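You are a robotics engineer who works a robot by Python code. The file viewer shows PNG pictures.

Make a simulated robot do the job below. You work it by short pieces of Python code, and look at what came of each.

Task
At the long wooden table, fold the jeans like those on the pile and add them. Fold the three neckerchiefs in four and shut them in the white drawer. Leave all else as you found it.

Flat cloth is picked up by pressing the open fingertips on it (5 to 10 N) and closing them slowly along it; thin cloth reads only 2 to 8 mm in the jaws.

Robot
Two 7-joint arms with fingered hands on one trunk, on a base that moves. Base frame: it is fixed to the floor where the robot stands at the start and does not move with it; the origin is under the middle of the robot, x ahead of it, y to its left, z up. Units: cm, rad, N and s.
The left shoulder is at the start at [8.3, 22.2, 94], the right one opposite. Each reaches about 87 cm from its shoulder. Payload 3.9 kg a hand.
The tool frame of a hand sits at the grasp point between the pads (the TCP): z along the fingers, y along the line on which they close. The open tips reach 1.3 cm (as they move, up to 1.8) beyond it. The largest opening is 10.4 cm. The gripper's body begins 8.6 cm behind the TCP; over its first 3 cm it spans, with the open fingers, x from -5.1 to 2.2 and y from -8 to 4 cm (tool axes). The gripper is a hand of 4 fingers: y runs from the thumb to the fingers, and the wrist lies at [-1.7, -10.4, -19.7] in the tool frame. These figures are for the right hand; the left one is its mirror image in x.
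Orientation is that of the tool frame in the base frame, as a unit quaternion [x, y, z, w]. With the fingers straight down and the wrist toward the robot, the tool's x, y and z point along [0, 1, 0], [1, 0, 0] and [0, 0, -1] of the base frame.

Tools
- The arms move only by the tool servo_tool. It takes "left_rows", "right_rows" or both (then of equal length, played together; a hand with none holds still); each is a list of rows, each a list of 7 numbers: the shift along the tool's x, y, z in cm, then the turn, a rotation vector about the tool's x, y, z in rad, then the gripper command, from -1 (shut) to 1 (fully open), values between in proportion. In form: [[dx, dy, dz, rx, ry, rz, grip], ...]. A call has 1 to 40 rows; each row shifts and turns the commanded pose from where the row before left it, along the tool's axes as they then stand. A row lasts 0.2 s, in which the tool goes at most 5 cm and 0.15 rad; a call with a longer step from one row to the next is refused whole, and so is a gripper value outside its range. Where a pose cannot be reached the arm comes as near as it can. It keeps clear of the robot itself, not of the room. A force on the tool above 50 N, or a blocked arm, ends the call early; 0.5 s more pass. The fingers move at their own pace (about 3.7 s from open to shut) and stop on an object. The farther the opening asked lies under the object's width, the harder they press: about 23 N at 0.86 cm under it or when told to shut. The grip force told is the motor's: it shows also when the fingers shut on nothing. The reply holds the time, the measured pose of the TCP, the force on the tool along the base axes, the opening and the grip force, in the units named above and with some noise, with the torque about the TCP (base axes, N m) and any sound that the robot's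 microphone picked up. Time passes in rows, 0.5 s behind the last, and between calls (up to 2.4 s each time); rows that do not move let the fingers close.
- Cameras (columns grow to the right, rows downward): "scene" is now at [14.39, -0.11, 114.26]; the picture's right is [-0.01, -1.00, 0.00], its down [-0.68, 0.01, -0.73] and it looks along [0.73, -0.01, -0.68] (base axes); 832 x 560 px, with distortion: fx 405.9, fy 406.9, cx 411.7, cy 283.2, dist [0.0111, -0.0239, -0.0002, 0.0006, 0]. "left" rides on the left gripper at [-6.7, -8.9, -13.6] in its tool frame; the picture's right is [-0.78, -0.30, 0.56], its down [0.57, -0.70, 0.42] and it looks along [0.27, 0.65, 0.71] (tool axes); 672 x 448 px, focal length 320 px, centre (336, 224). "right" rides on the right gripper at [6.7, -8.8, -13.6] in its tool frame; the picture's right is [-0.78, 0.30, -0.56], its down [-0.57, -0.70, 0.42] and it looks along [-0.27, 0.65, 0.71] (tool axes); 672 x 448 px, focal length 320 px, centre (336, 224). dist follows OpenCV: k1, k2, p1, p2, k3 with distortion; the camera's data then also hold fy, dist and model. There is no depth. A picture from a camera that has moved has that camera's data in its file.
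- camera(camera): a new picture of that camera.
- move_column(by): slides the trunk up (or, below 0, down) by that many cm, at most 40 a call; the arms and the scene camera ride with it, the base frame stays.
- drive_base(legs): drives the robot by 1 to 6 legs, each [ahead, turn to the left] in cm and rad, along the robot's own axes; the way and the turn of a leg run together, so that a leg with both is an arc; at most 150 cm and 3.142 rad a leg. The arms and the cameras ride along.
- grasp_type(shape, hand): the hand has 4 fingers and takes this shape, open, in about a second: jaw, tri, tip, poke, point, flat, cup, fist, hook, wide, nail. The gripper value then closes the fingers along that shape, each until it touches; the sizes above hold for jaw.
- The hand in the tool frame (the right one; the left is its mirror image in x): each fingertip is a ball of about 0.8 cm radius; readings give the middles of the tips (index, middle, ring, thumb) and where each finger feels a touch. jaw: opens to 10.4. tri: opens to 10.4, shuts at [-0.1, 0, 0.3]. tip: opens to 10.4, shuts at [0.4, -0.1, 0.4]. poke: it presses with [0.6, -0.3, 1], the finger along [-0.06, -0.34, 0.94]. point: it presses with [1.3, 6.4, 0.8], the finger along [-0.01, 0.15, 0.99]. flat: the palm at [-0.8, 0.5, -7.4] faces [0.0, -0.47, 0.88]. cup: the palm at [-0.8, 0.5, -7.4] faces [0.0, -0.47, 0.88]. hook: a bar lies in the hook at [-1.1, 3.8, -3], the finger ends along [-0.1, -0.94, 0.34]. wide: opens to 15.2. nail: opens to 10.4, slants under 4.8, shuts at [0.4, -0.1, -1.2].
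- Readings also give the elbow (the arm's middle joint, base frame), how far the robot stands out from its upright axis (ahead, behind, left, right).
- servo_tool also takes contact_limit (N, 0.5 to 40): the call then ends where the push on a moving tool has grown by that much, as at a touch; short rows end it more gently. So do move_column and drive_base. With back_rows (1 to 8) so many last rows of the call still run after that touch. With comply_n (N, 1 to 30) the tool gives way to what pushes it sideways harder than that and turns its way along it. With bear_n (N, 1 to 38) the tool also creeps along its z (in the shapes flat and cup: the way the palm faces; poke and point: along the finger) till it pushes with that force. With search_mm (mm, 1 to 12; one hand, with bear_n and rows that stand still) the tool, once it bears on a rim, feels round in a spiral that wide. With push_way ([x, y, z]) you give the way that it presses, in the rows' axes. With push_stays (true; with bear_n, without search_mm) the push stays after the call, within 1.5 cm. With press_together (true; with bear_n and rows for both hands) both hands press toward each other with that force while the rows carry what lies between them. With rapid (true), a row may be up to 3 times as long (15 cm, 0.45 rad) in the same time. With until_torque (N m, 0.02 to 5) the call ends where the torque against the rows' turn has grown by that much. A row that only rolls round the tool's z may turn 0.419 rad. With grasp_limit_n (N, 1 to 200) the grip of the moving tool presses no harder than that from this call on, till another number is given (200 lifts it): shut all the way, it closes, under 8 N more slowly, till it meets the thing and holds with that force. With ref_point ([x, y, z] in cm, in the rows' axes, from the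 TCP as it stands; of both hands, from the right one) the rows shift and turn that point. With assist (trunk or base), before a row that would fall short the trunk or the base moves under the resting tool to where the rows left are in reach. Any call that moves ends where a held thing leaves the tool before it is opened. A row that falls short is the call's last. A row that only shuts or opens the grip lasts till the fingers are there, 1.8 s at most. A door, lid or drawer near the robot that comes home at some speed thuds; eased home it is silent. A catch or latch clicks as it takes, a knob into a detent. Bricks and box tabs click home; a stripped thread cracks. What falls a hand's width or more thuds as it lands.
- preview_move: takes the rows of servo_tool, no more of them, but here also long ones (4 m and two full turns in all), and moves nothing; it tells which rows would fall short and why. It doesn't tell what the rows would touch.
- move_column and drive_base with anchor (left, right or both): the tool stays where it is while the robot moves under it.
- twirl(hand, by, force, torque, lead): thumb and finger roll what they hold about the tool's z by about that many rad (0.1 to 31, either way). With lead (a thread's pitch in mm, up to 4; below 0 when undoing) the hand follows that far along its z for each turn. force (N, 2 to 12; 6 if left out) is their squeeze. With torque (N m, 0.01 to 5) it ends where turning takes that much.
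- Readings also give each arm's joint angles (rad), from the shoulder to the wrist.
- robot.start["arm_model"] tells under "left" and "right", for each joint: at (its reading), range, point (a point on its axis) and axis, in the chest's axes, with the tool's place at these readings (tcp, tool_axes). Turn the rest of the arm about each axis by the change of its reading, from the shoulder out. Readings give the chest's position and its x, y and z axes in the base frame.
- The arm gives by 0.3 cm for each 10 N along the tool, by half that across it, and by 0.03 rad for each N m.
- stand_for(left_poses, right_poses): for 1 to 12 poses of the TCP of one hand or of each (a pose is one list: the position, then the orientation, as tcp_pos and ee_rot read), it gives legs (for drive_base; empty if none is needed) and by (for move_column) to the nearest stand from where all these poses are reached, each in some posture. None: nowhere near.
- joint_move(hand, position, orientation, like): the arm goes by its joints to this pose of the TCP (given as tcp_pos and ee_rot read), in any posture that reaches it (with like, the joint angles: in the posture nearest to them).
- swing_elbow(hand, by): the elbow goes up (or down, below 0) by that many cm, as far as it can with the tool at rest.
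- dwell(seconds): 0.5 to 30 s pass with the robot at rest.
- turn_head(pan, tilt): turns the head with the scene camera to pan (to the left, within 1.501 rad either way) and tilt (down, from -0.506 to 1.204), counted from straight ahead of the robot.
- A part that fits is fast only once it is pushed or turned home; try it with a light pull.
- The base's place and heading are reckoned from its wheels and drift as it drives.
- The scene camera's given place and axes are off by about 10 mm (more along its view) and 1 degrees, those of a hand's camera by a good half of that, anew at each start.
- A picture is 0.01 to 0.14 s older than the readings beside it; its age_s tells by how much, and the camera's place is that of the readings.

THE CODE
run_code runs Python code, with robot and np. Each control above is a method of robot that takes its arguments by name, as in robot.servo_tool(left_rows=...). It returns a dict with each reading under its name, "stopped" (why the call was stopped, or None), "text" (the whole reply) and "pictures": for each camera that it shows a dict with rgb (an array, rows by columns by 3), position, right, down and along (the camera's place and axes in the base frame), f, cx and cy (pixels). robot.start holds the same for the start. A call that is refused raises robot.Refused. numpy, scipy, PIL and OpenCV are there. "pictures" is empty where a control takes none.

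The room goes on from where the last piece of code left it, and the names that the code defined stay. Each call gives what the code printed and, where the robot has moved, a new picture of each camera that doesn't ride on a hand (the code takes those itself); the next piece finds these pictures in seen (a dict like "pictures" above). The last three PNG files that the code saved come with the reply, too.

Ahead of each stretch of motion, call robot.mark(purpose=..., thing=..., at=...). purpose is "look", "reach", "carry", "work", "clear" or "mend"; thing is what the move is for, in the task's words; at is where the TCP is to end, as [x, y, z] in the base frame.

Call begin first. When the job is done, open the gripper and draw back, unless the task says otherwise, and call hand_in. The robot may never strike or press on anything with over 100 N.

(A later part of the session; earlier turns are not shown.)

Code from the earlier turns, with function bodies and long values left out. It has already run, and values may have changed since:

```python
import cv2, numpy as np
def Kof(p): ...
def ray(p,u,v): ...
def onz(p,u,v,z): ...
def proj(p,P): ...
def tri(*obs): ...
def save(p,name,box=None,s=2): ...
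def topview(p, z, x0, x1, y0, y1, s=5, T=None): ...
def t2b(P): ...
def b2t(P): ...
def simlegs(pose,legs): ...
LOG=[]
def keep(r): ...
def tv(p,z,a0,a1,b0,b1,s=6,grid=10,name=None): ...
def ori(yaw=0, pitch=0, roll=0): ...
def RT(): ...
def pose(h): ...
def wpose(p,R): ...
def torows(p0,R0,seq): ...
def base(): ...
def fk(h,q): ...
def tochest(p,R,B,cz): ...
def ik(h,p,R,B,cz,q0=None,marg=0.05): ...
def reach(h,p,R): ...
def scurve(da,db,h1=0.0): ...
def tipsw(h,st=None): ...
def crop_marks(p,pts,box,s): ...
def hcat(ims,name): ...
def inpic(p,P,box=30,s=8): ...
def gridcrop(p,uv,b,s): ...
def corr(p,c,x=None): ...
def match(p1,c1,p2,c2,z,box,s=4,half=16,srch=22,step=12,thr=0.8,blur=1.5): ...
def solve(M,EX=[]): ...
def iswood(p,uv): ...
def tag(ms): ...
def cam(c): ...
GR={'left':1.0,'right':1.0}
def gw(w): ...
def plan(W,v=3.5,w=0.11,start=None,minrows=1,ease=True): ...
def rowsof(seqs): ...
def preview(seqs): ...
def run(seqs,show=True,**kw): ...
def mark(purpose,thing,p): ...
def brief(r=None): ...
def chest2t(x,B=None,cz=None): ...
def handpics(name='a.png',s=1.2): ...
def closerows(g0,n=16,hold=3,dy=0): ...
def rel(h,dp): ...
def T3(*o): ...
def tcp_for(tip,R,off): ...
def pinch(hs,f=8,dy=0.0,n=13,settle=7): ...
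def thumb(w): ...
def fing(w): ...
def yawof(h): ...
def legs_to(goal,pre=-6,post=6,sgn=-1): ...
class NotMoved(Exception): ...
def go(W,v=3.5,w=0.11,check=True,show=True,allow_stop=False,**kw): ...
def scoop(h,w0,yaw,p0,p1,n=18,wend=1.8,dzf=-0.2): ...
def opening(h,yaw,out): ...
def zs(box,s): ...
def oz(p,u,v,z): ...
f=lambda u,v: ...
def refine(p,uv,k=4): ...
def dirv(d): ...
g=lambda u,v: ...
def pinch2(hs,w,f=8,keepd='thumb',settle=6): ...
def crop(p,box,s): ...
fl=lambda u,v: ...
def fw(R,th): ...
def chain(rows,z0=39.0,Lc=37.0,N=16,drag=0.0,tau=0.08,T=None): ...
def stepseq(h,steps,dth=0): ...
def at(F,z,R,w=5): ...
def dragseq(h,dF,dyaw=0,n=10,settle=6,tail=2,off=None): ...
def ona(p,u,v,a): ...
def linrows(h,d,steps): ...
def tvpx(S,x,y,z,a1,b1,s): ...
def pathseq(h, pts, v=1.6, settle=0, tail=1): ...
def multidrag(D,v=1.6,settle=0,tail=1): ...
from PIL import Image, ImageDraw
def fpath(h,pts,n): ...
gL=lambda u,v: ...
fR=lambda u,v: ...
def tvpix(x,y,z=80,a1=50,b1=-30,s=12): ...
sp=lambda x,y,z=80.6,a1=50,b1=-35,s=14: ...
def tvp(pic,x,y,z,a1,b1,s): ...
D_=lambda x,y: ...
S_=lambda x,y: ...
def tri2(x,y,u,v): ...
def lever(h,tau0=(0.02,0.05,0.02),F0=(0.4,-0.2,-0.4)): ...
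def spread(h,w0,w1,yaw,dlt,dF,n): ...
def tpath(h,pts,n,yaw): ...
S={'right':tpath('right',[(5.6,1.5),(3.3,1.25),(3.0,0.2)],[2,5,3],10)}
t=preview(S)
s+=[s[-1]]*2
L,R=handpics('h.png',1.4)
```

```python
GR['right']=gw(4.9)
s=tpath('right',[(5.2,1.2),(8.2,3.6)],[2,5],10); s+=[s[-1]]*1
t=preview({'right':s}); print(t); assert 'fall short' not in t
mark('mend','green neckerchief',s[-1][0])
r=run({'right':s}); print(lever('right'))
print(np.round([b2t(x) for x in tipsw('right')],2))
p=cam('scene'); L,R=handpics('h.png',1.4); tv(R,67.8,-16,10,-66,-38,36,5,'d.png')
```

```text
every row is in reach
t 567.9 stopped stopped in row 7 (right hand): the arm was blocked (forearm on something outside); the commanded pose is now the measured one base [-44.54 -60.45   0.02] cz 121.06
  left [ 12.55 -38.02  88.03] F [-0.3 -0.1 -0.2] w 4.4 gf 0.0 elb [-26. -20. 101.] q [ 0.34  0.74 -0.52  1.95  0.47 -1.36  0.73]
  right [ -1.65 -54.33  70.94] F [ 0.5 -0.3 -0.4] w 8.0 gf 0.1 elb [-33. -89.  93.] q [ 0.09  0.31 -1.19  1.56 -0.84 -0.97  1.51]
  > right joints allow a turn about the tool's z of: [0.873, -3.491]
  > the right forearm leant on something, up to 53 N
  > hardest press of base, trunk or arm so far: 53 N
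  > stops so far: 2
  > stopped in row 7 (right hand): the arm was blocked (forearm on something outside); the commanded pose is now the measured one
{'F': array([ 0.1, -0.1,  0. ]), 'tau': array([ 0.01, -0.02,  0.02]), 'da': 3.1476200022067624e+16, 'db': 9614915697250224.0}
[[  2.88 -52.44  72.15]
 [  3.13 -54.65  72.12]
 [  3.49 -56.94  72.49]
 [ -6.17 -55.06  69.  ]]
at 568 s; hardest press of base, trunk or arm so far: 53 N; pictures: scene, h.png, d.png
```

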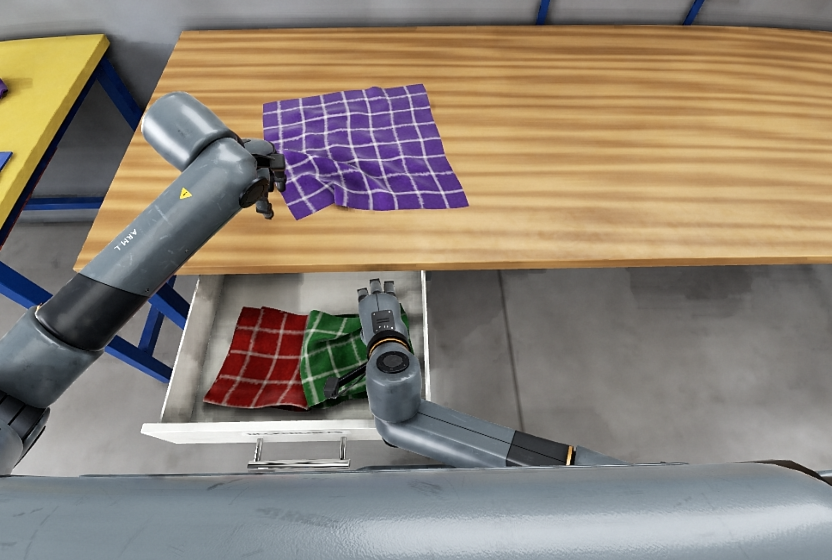

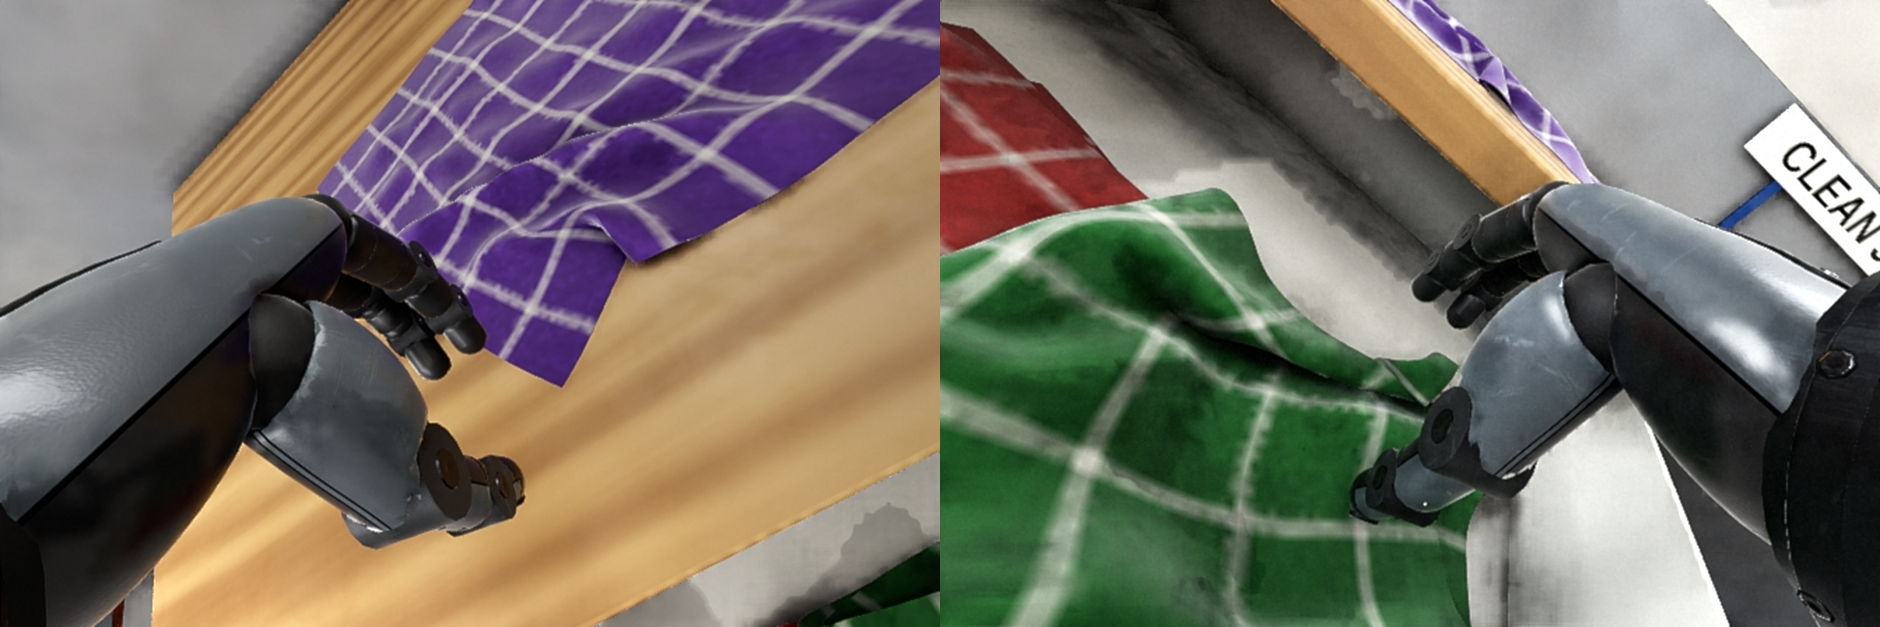

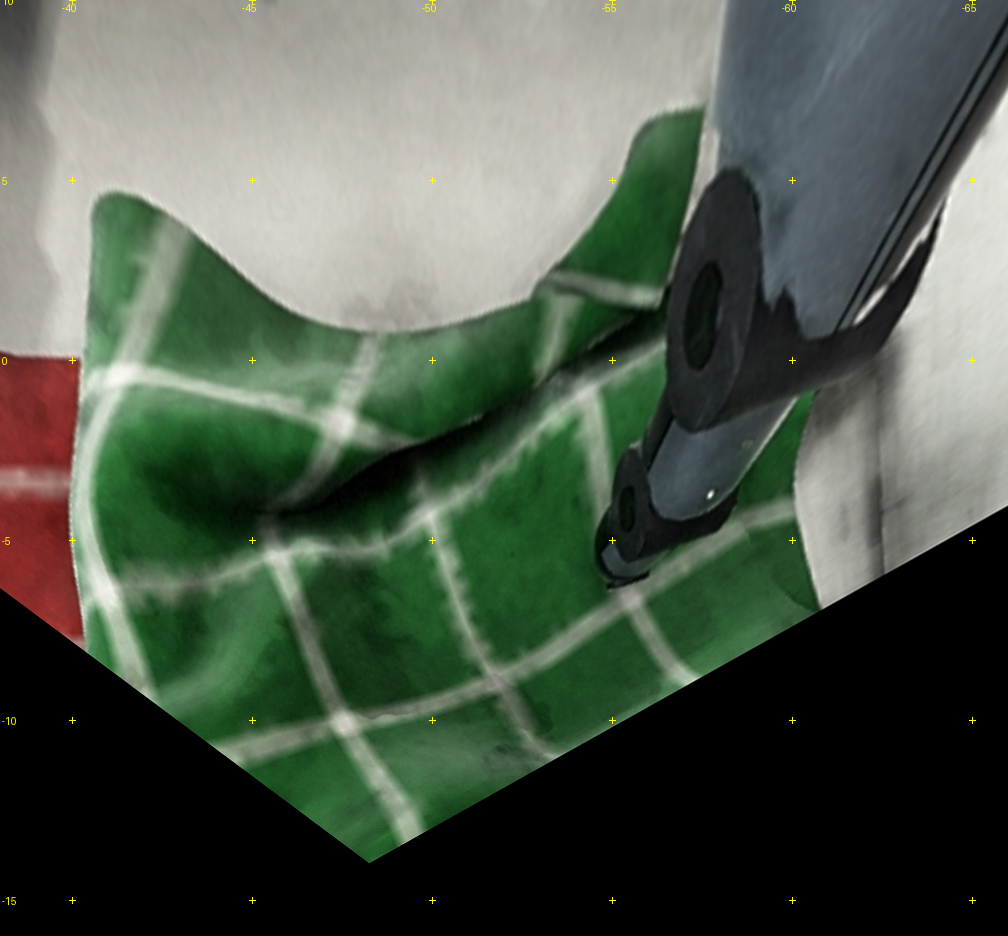

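```python
GR['right']=gw(8.0)
W={'right':[((-3.0,-54.8,74),ori(10,14),gw(7)),((-4.5,-56,80),ori(8,4),gw(5.5)),((-2,-62,86.5),ori(5,-5),gw(4.5))]}
S=plan(W,v=2.5); t=preview(S); print(t); assert 'fall short' not in t
mark('clear','green neckerchief',W['right'][-1][0])
r=run(S)
p=cam('scene'); L,R=handpics('h.png',1.4); tv(R,68,-22,10,-66,-36,30,5,'d.png'); save(p,'s.png',(190,260,450,450),4)
```

```text
every row is in reach
t 570.4 stopped None base [-44.55 -60.45   0.02] cz 121.02
  left [ 12.57 -38.03  88.  ] F [-0.5  0.   0.1] w 4.4 gf 0.1 elb [-26. -20. 101.] q [ 0.34  0.74 -0.52  1.95  0.47 -1.36  0.73]
  right [ -2.   -62.05  86.52] F [ 0.5 -0.1 -0.6] w 4.5 gf 0.0 elb [-31. -89.  93.] q [ 0.12  0.29 -0.87  2.17 -0.15 -1.65  0.86]
  > right joints allow a turn about the tool's z of: [0.698, -4.538]
  > hardest press of base, trunk or arm so far: 53 N
  > stops so far: 2
at 570 s; hardest press of base, trunk or arm so far: 53 N; pictures: scene, h.png, d.png, s.png
```

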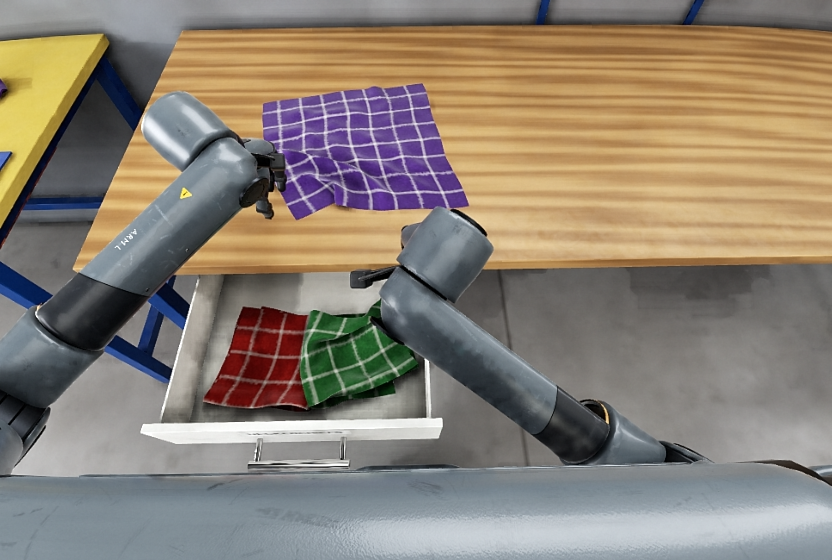

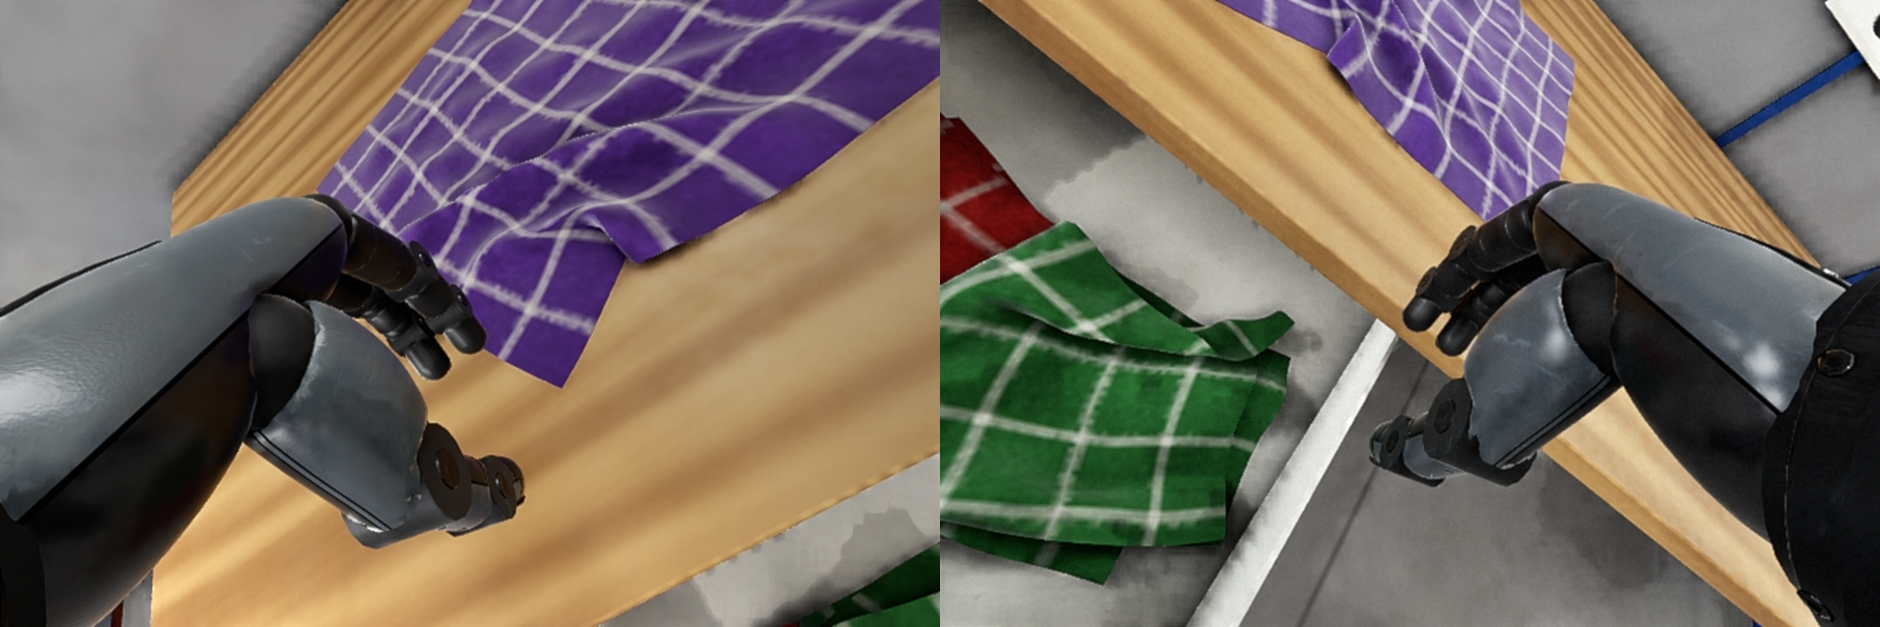

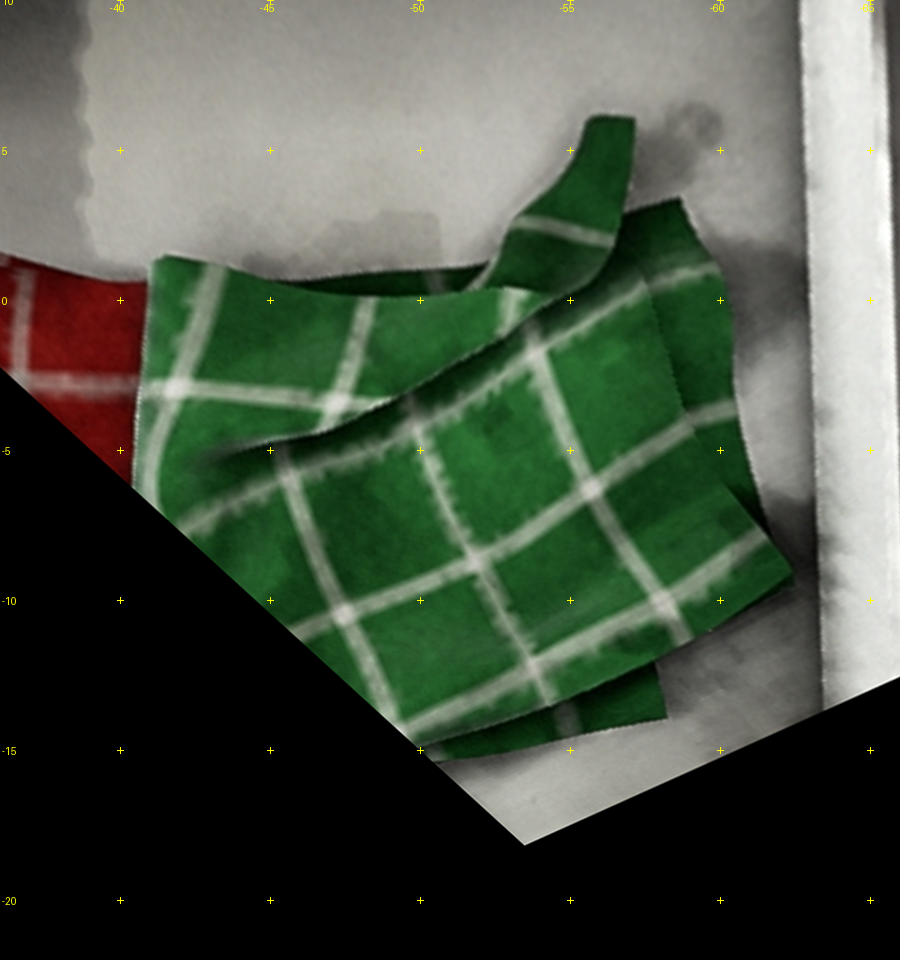

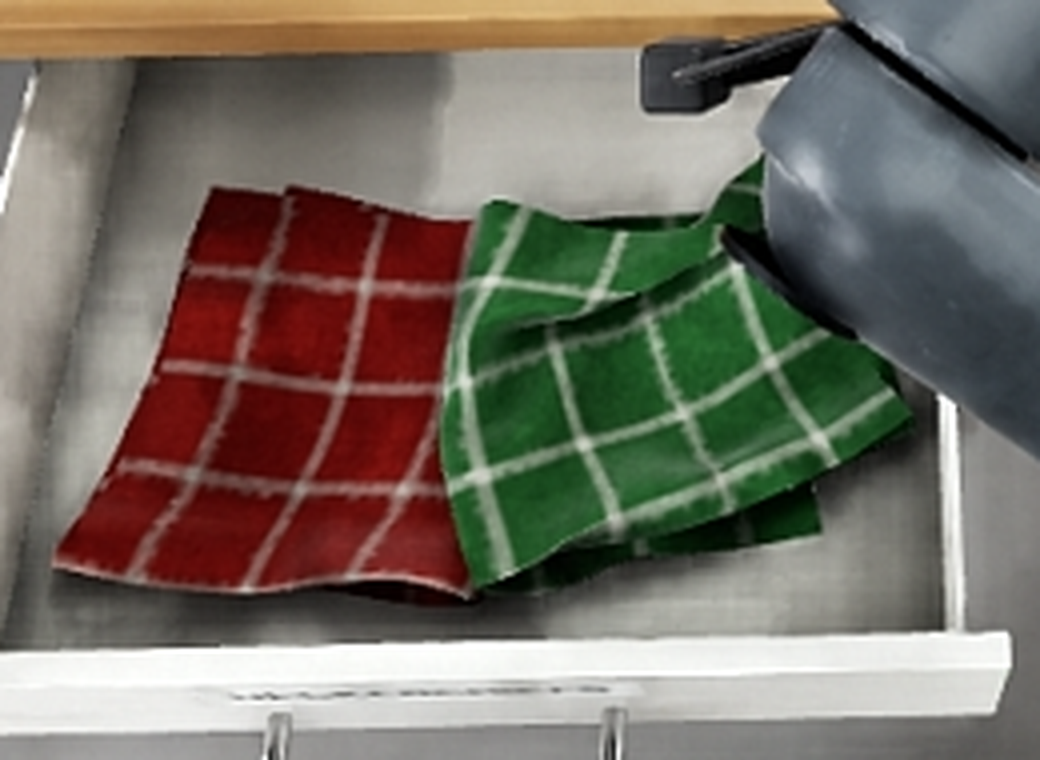

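```python
RLp=ori(31,-6); RRp=ori(10,-6)
PLp=at((20.3,-40.5),81.05,RLp,4.5); PRp=at((21.7,-67.5),81.05,RRp,4.5)
W={'left':[(PLp+[-2,1,4.5],ori(20,-6),gw(4.5)),(PLp+[0,0,1.8],RLp,None),(PLp,RLp,None)],
   'right':[(PRp+[-7,1,5],ori(8,-6),gw(4.5)),(PRp+[-0.5,0,1.8],RRp,None),(PRp,RRp,None)]}
S=plan(W,v=[3.5,2.5,1.0]); t=preview(S); print(t,len(S['left'])); assert 'fall short' not in t
mark('reach','purple neckerchief',PRp)
r=run(S)
for h in ['left','right']: print(np.round([b2t(x) for x in tipsw(h)],2))
p=cam('scene'); L,R=handpics('h.png',1.4); save(p,'s.png',(190,260,450,450),4); P_green=p
```

```text
every row is in reach 10
t 572.8 stopped None base [-44.55 -60.45   0.02] cz 121.02
  left [ 17.76 -42.03  81.69] F [-0.5  0.   0.1] w 4.4 gf 0.0 elb [-21. -29.  99.] q [ 0.52  0.44 -0.66  1.52  0.15 -1.47  1.24]
  right [ 18.74 -68.08  81.73] F [ 0.5 -0.4 -0.2] w 4.53 gf 0.0 elb [-20. -88.  98.] q [ 0.5   0.29 -0.58  1.5   0.24 -1.27  0.56]
  > left joints allow a turn about the tool's z of: [2.269, -1.396]
  > right joints allow a turn about the tool's z of: [1.047, -1.571]
  > hardest press of base, trunk or arm so far: 53 N
  > stops so far: 2
[[ 20.66 -41.32  80.93]
 [ 19.66 -39.58  81.01]
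 [ 18.66 -37.67  81.37]
 [ 15.08 -43.59  81.69]]
[[ 21.51 -66.66  81.04]
 [ 21.82 -68.74  80.97]
 [ 22.31 -70.76  81.31]
 [ 15.66 -68.62  81.7 ]]
at 573 s; hardest press of base, trunk or arm so far: 53 N; pictures: scene, h.png, s.png
```

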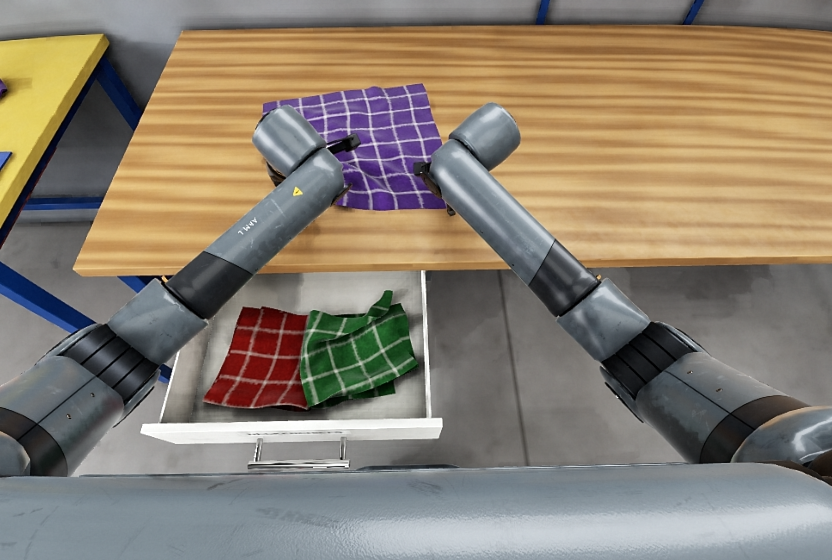

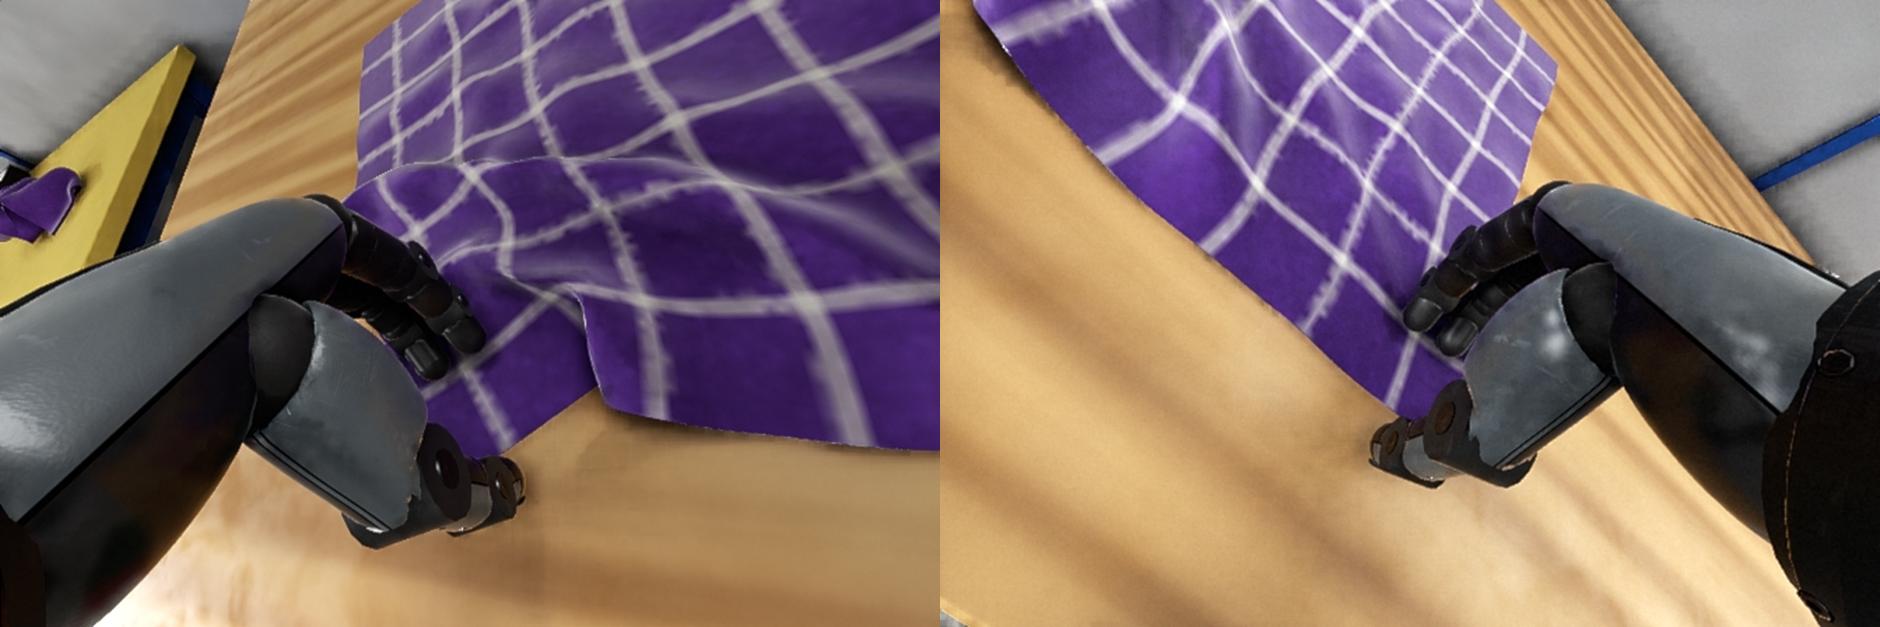

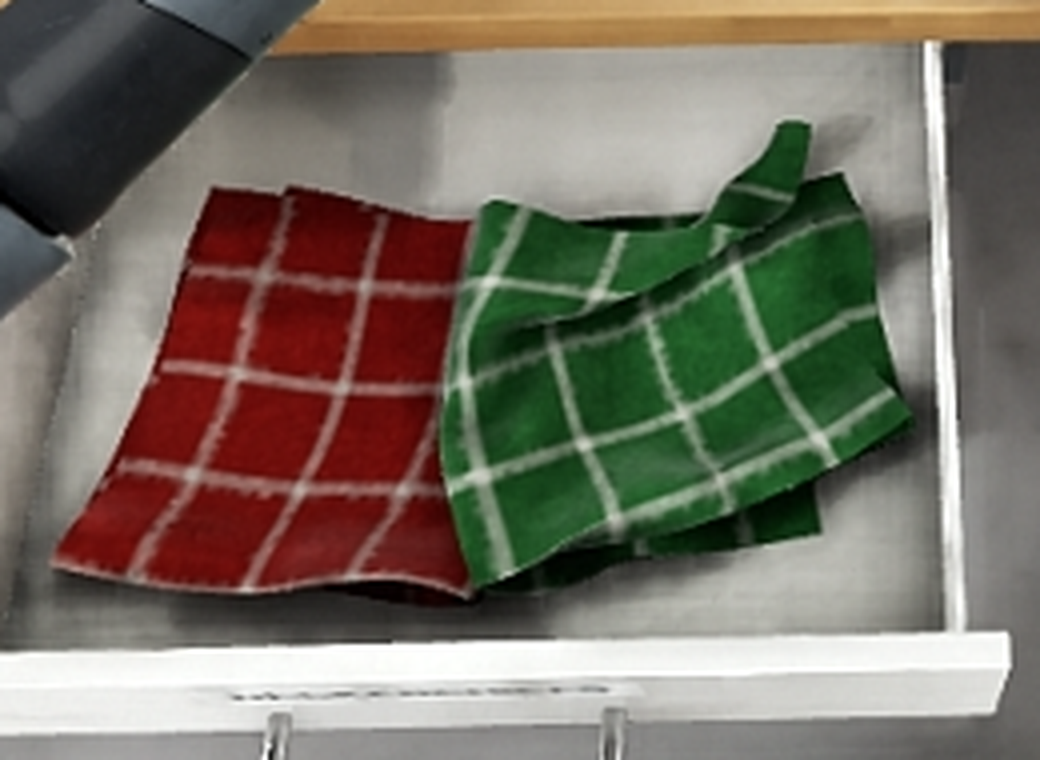

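```python
S={'left':fpath('left',[((None,None,None),None,None),((18.6,-38.3,None),ori(17,-6),None),((15.0,-36.4,None),ori(0,-6),None),((7.6,-36.2,None),ori(0,-5),5.5),((6.7,-36.2,None),ori(0,-4),5.8)],[4,3,4,6,2]),
   'right':fpath('right',[((None,None,None),None,None),((19.7,-67.5,None),ori(7,-6),None),((15.7,-67.3,None),ori(2,-6),None),((8.1,-67.2,None),ori(0,-5),5.5),((7.2,-67.2,None),ori(0,-4),5.8)],[4,3,4,6,2])}
for h in S: S[h]+=[S[h][-1]]
t=preview(S); print(t); assert 'fall short' not in t
mark('work','purple neckerchief',S['right'][-1][0])
r=run(S,bear_n=6,push_stays=True)
for h in ['left','right']: print(np.round([b2t(x) for x in tipsw(h)],2))
p=cam('scene'); tv(p,80.2,-5,50,-85,-20,13,5,'t.png'); L=cam('left'); R=cam('right')
def edgepics():
    ims=[]
    for h,q in (('left',L),('right',R)):
        im=Image.fromarray(q['rgb']).resize((1008,672),Image.LANCZOS); d=ImageDraw.Draw(im)
        for t in tipsw(h):
            u,v=np.array(proj(q,t)).ravel()[:2]; d.ellipse([1.5*u-3,1.5*v-3,1.5*u+3,1.5*v+3],fill=(255,0,0))
        for a in (4,5,6,7):
            for b in np.arange(-20,-90,-2.):
                u,v=np.array(proj(q,t2b(np.array([a,b,80.0])))).ravel()[:2]; d.ellipse([1.5*u-1.5,1.5*v-1.5,1.5*u+1.5,1.5*v+1.5],fill=[(0,0,255),(255,255,0),(255,0,255),(0,255,255)][a-4])
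        ims.append(im)
    hcat(ims,'h.png')
edgepics()
def rays(*oo):
    A=np.zeros((3,3));b=np.zeros(3)
    for o,q in oo:
        r_=(q-o)/np.linalg.norm(q-o); M=np.eye(3)-np.outer(r_,r_);A+=M;b+=M@o
    return np.round(np.linalg.solve(A,b),1)
C1=np.array([-2,-62.05,86.52])+ori(5,-5).apply([6.7,-8.8,-13.6])
print('curl tip',rays((C1,np.array([6.1,-57.1,68])),(b2t(P_green['position']),oz(P_green,190+808/4-.4,260+124/4-.4,68))))
```

```text
every row is in reach
t 577.3 stopped None base [-44.55 -60.45   0.02] cz 121.03
  left [  3.08 -36.3   81.25] F [ 0.4 -0.1  5.5] w 5.67 gf 0.1 elb [-37. -18. 100.] q [-0.03  0.84 -0.53  2.14  0.27 -1.17  0.8 ]
  right [  3.61 -67.22  81.33] F [1.8 0.1 4.2] w 5.88 gf 0.0 elb [-32. -90.  93.] q [ 0.07  0.31 -0.72  2.   -0.13 -1.43  0.82]
  > left_still pressing with: 6
  > right_still pressing with: 6
  > left joints allow a turn about the tool's z of: [4.014, -1.571]
  > right joints allow a turn about the tool's z of: [1.047, -4.363]
  > hardest press of base, trunk or arm so far: 53 N
  > stops so far: 2
[[  6.69 -37.27  80.69]
 [  6.73 -35.22  80.6 ]
 [  6.78 -33.03  81.  ]
 [ -0.72 -36.19  81.2 ]]
[[  7.35 -66.23  80.81]
 [  7.41 -68.29  80.76]
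 [  7.28 -70.5   81.  ]
 [ -0.19 -67.37  81.26]]
curl tip [  6.5 -57.2  67.6]
at 577 s; hardest press of base, trunk or arm so far: 53 N; pictures: scene, t.png
```

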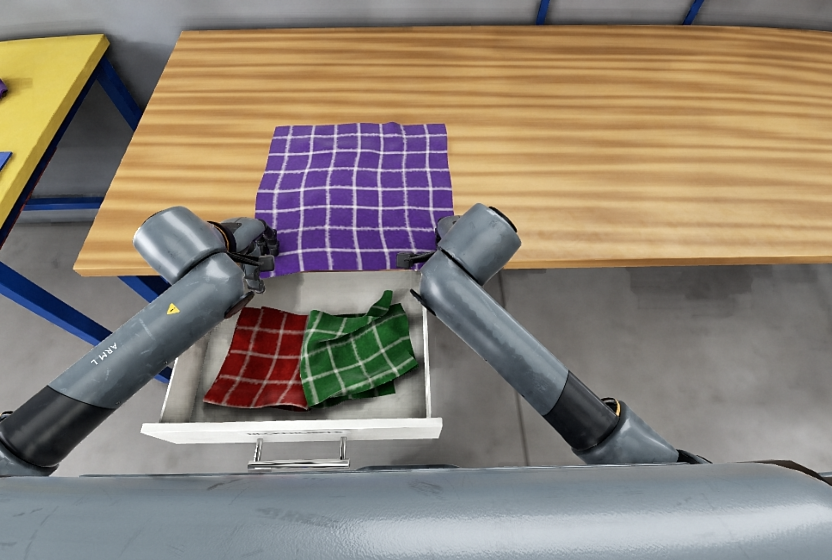

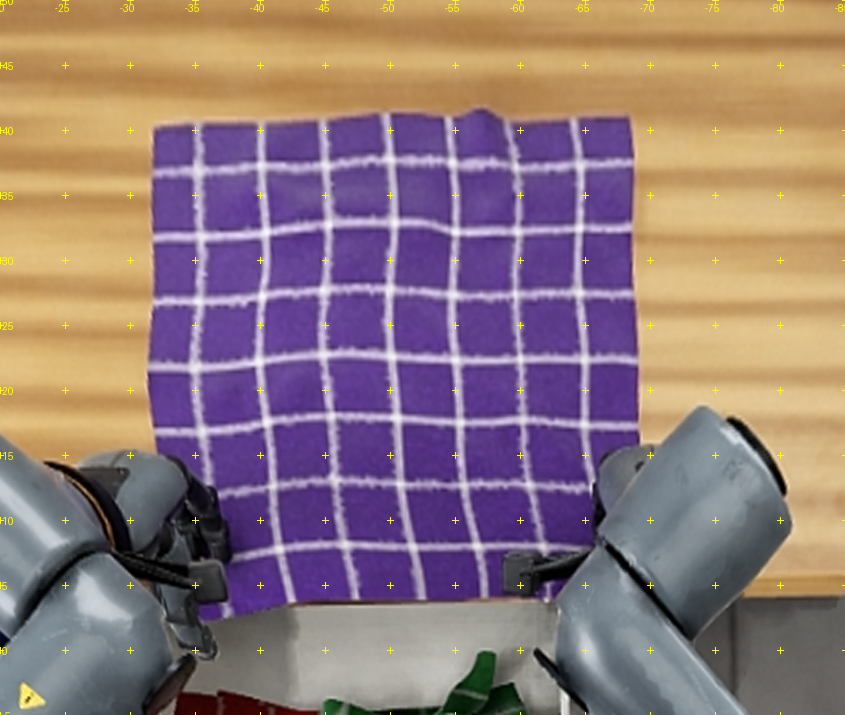

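```python
def edgepics():
    for h,q in (('left',L),('right',R)):
        im=Image.fromarray(q['rgb']).resize((1344,896),Image.LANCZOS); d=ImageDraw.Draw(im)
        for t in tipsw(h):
            u,v=np.array(proj(q,t)).ravel()[:2]; d.ellipse([2*u-3,2*v-3,2*u+3,2*v+3],fill=(255,0,0))
        for a in (4,5,6,7):
            for b in np.arange(-20,-90,-2.):
                u,v=np.array(proj(q,t2b(np.array([a,b,80.0])))).ravel()[:2]; d.ellipse([2*u-1.5,2*v-1.5,2*u+1.5,2*v+1.5],fill=[(0,0,255),(255,255,0),(255,0,255),(0,255,255)][a-4])
        im.save(h+'.png')
edgepics()
```

```text
at 577 s; hardest press of base, trunk or arm so far: 53 N; pictures: left.png, right.png
```

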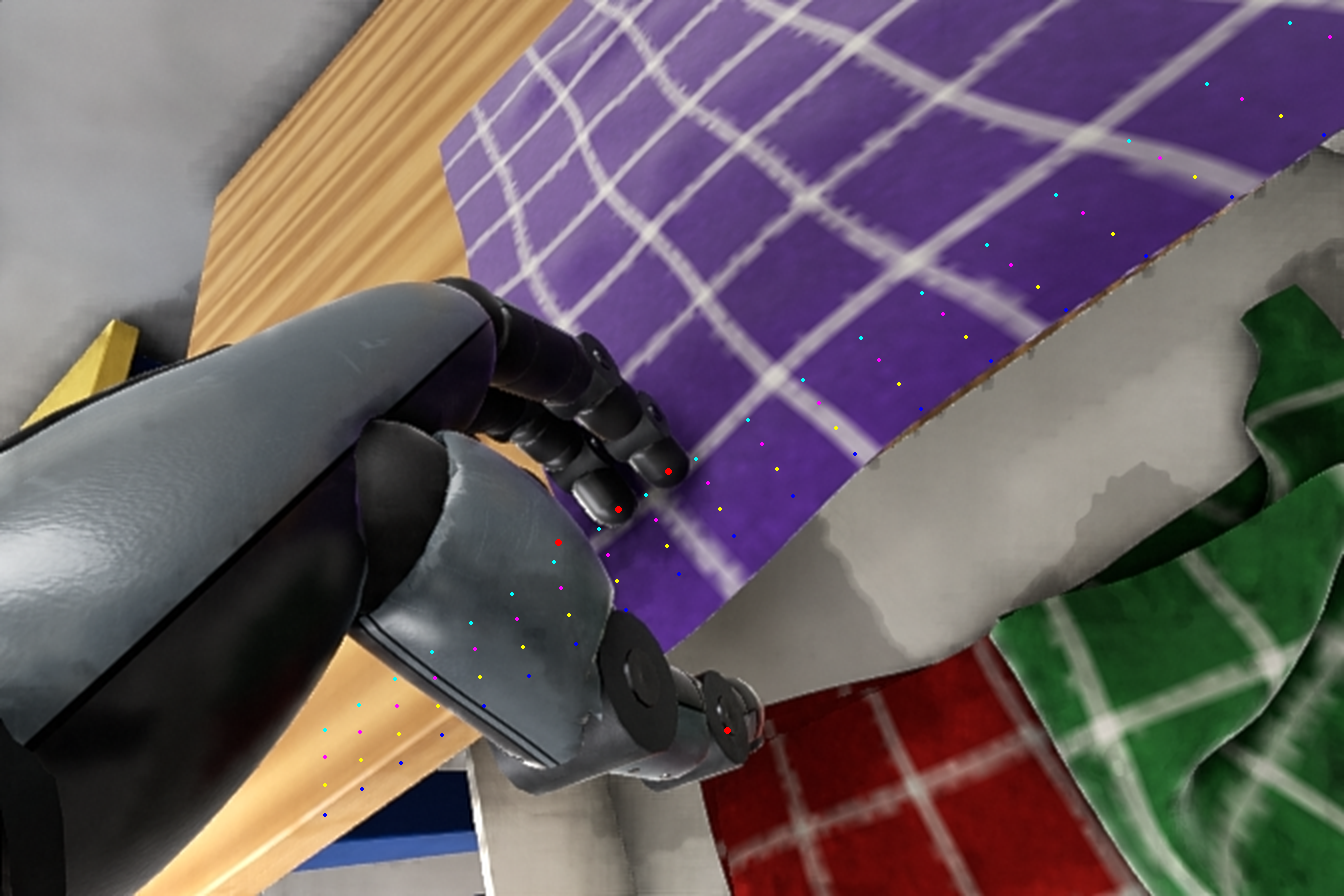

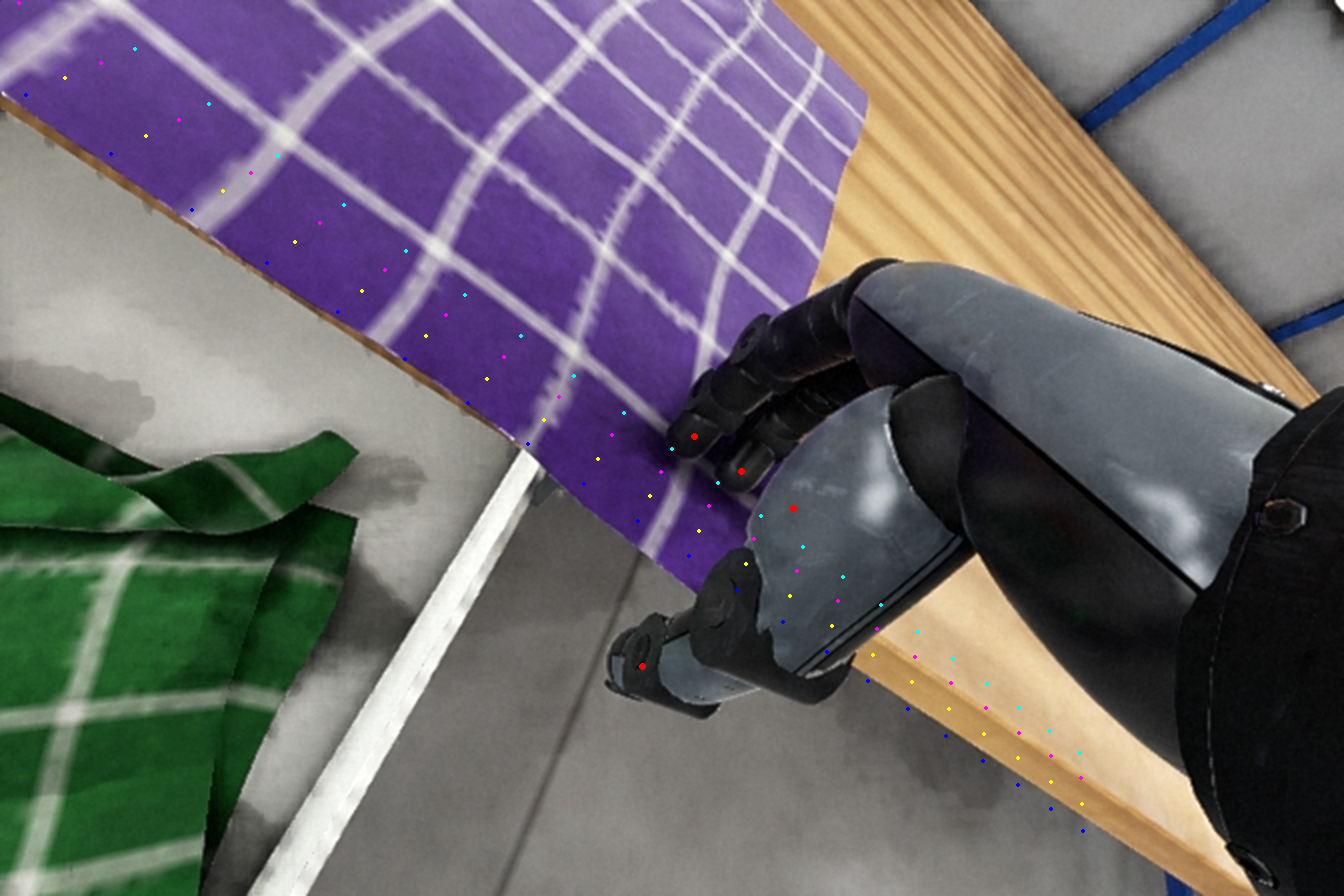

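```python
E={'left':4.85,'right':5.55}
S={}
for h in E:
    s=fpath(h,[((E[h]+1.1,None,None),ori(0,33),5.6),((E[h]+1.0,None,None),None,2.2),((E[h]+0.15,None,80.85),None,0.3)],[6,6,4])
    s+=[(s[-1][0],s[-1][1],-1)]*3
    S[h]=s
t=preview(S); print(t); assert 'fall short' not in t
mark('reach','purple neckerchief',S['left'][-1][0])
r=run(S)
for h in ['left','right']:
    print(h); print(np.round([b2t(x) for x in tipsw(h)],2))
p=cam('scene'); tv(p,80.2,-5,50,-85,-20,13,5,'t.png'); L,R=handpics('h.png',1.4)
```

```text
every row is in reach
t 582.2 stopped None base [-44.55 -60.45   0.02] cz 121.05
  left [  3.84 -36.32  80.63] F [-0.5 -1.7  4.6] w 0.8 gf 23.1 elb [-49. -29.  96.] q [-0.45  0.39 -0.34  1.93 -0.79 -0.32  1.09]
  right [  4.69 -67.16  80.8 ] F [ 1.7 -0.1  8.4] w 0.0 gf 23.1 elb [-40. -92.  94.] q [-0.16  0.4  -0.81  1.83 -1.06 -0.83  1.44]
  > left_mean force: [0.84, -1.32, 3.77]
  > right_mean force: [1.69, 0.64, 7.95]
  > left joints allow a turn about the tool's z of: [5.76, -0.524]
  > right joints allow a turn about the tool's z of: [1.047, -2.443]
  > hardest press of base, trunk or arm so far: 53 N
  > stops so far: 2
left
[[  4.87 -37.14  80.88]
 [  5.6  -35.23  81.38]
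 [  4.57 -33.36  81.17]
 [  3.69 -36.29  80.47]]
right
[[  5.65 -66.51  80.81]
 [  5.29 -68.29  80.87]
 [  4.77 -70.18  80.8 ]
 [  4.23 -67.15  80.37]]
at 583 s; hardest press of base, trunk or arm so far: 53 N; pictures: scene, t.png, h.png
```

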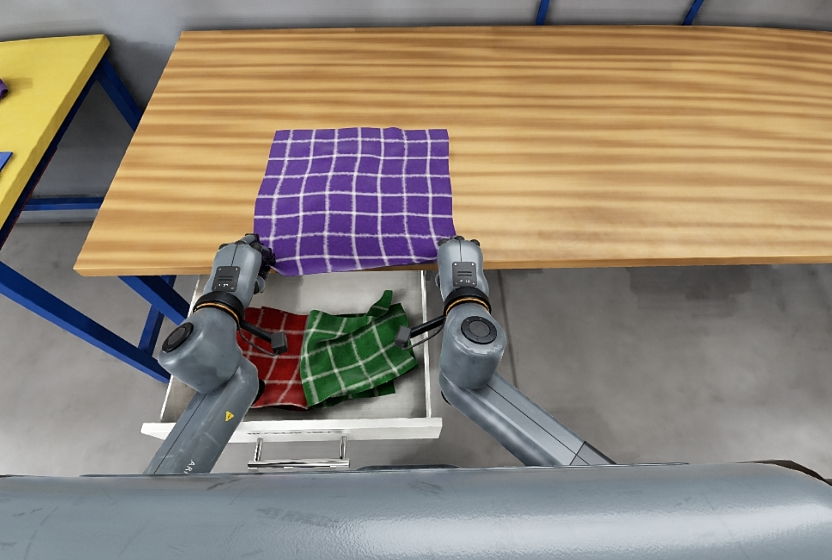

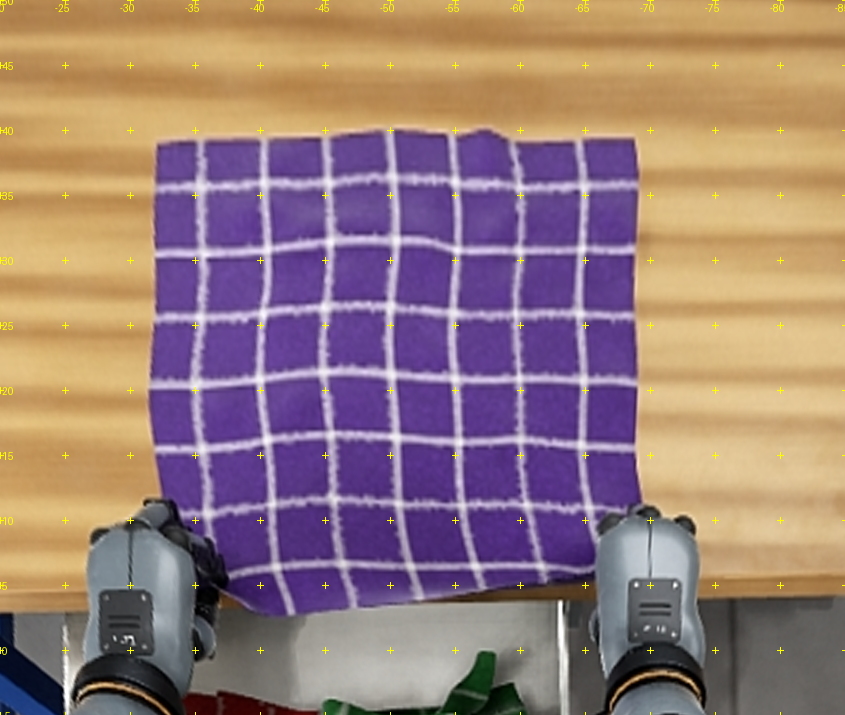

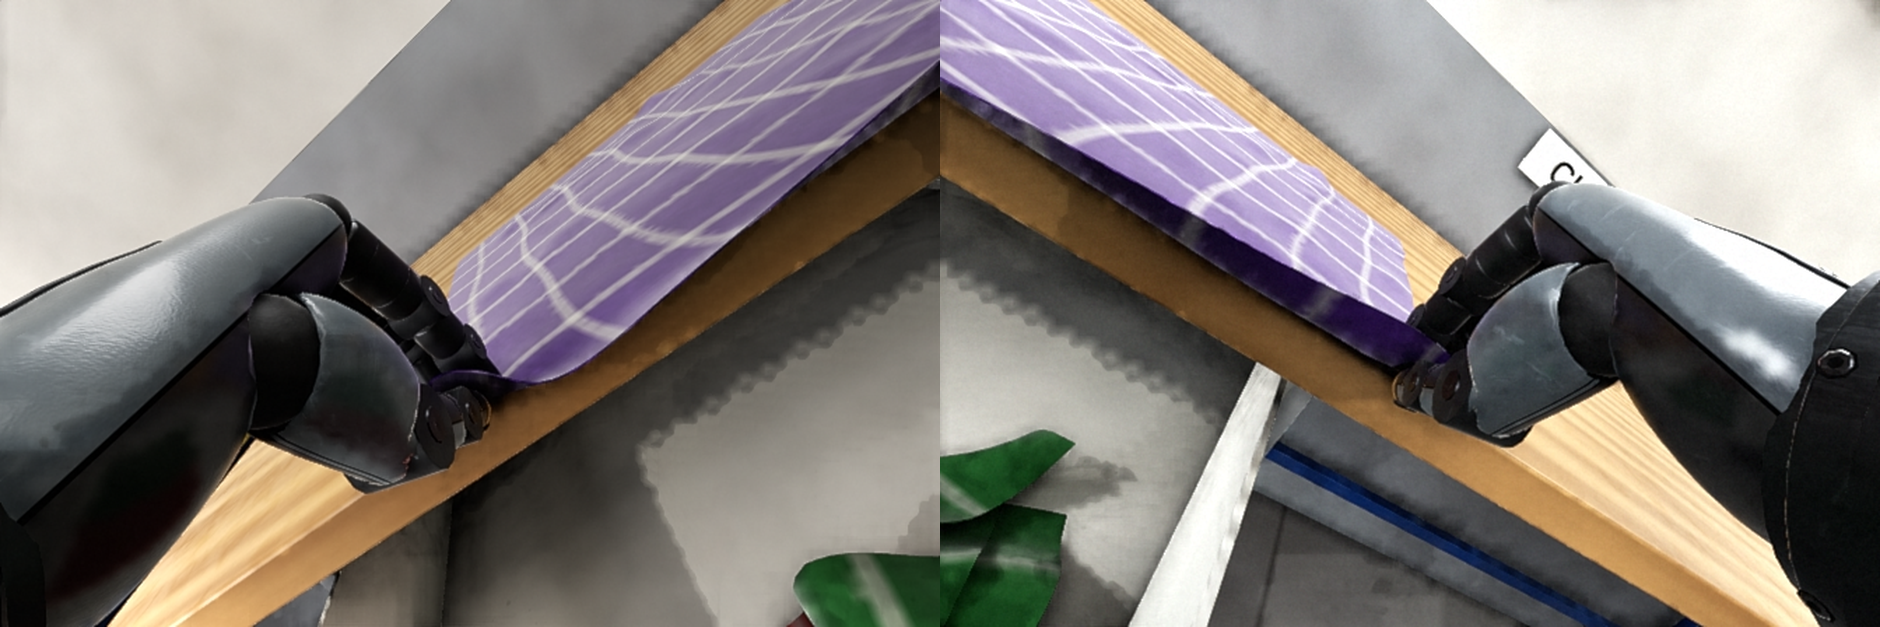

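```python
save(L,'l.png',(260,200,420,330),6)
save(R,'r.png',(260,190,420,320),6)
print([l for l in LOG[-1].split('\n') if 'fingertips' in l or 'touch' in l])
```

```text
['left_fingertips: [[-0.82, 1.0, 0.34], [1.09, 1.88, 0.32], [2.96, 0.9, -0.05], [0.03, -0.21, 0.05]]', 'right_fingertips: [[0.66, 0.81, 0.51], [-1.12, 0.55, 0.27], [-3.01, 0.09, 0.04], [0.01, -0.62, 0.11]]']
at 583 s; hardest press of base, trunk or arm so far: 53 N; pictures: l.png, r.png
```

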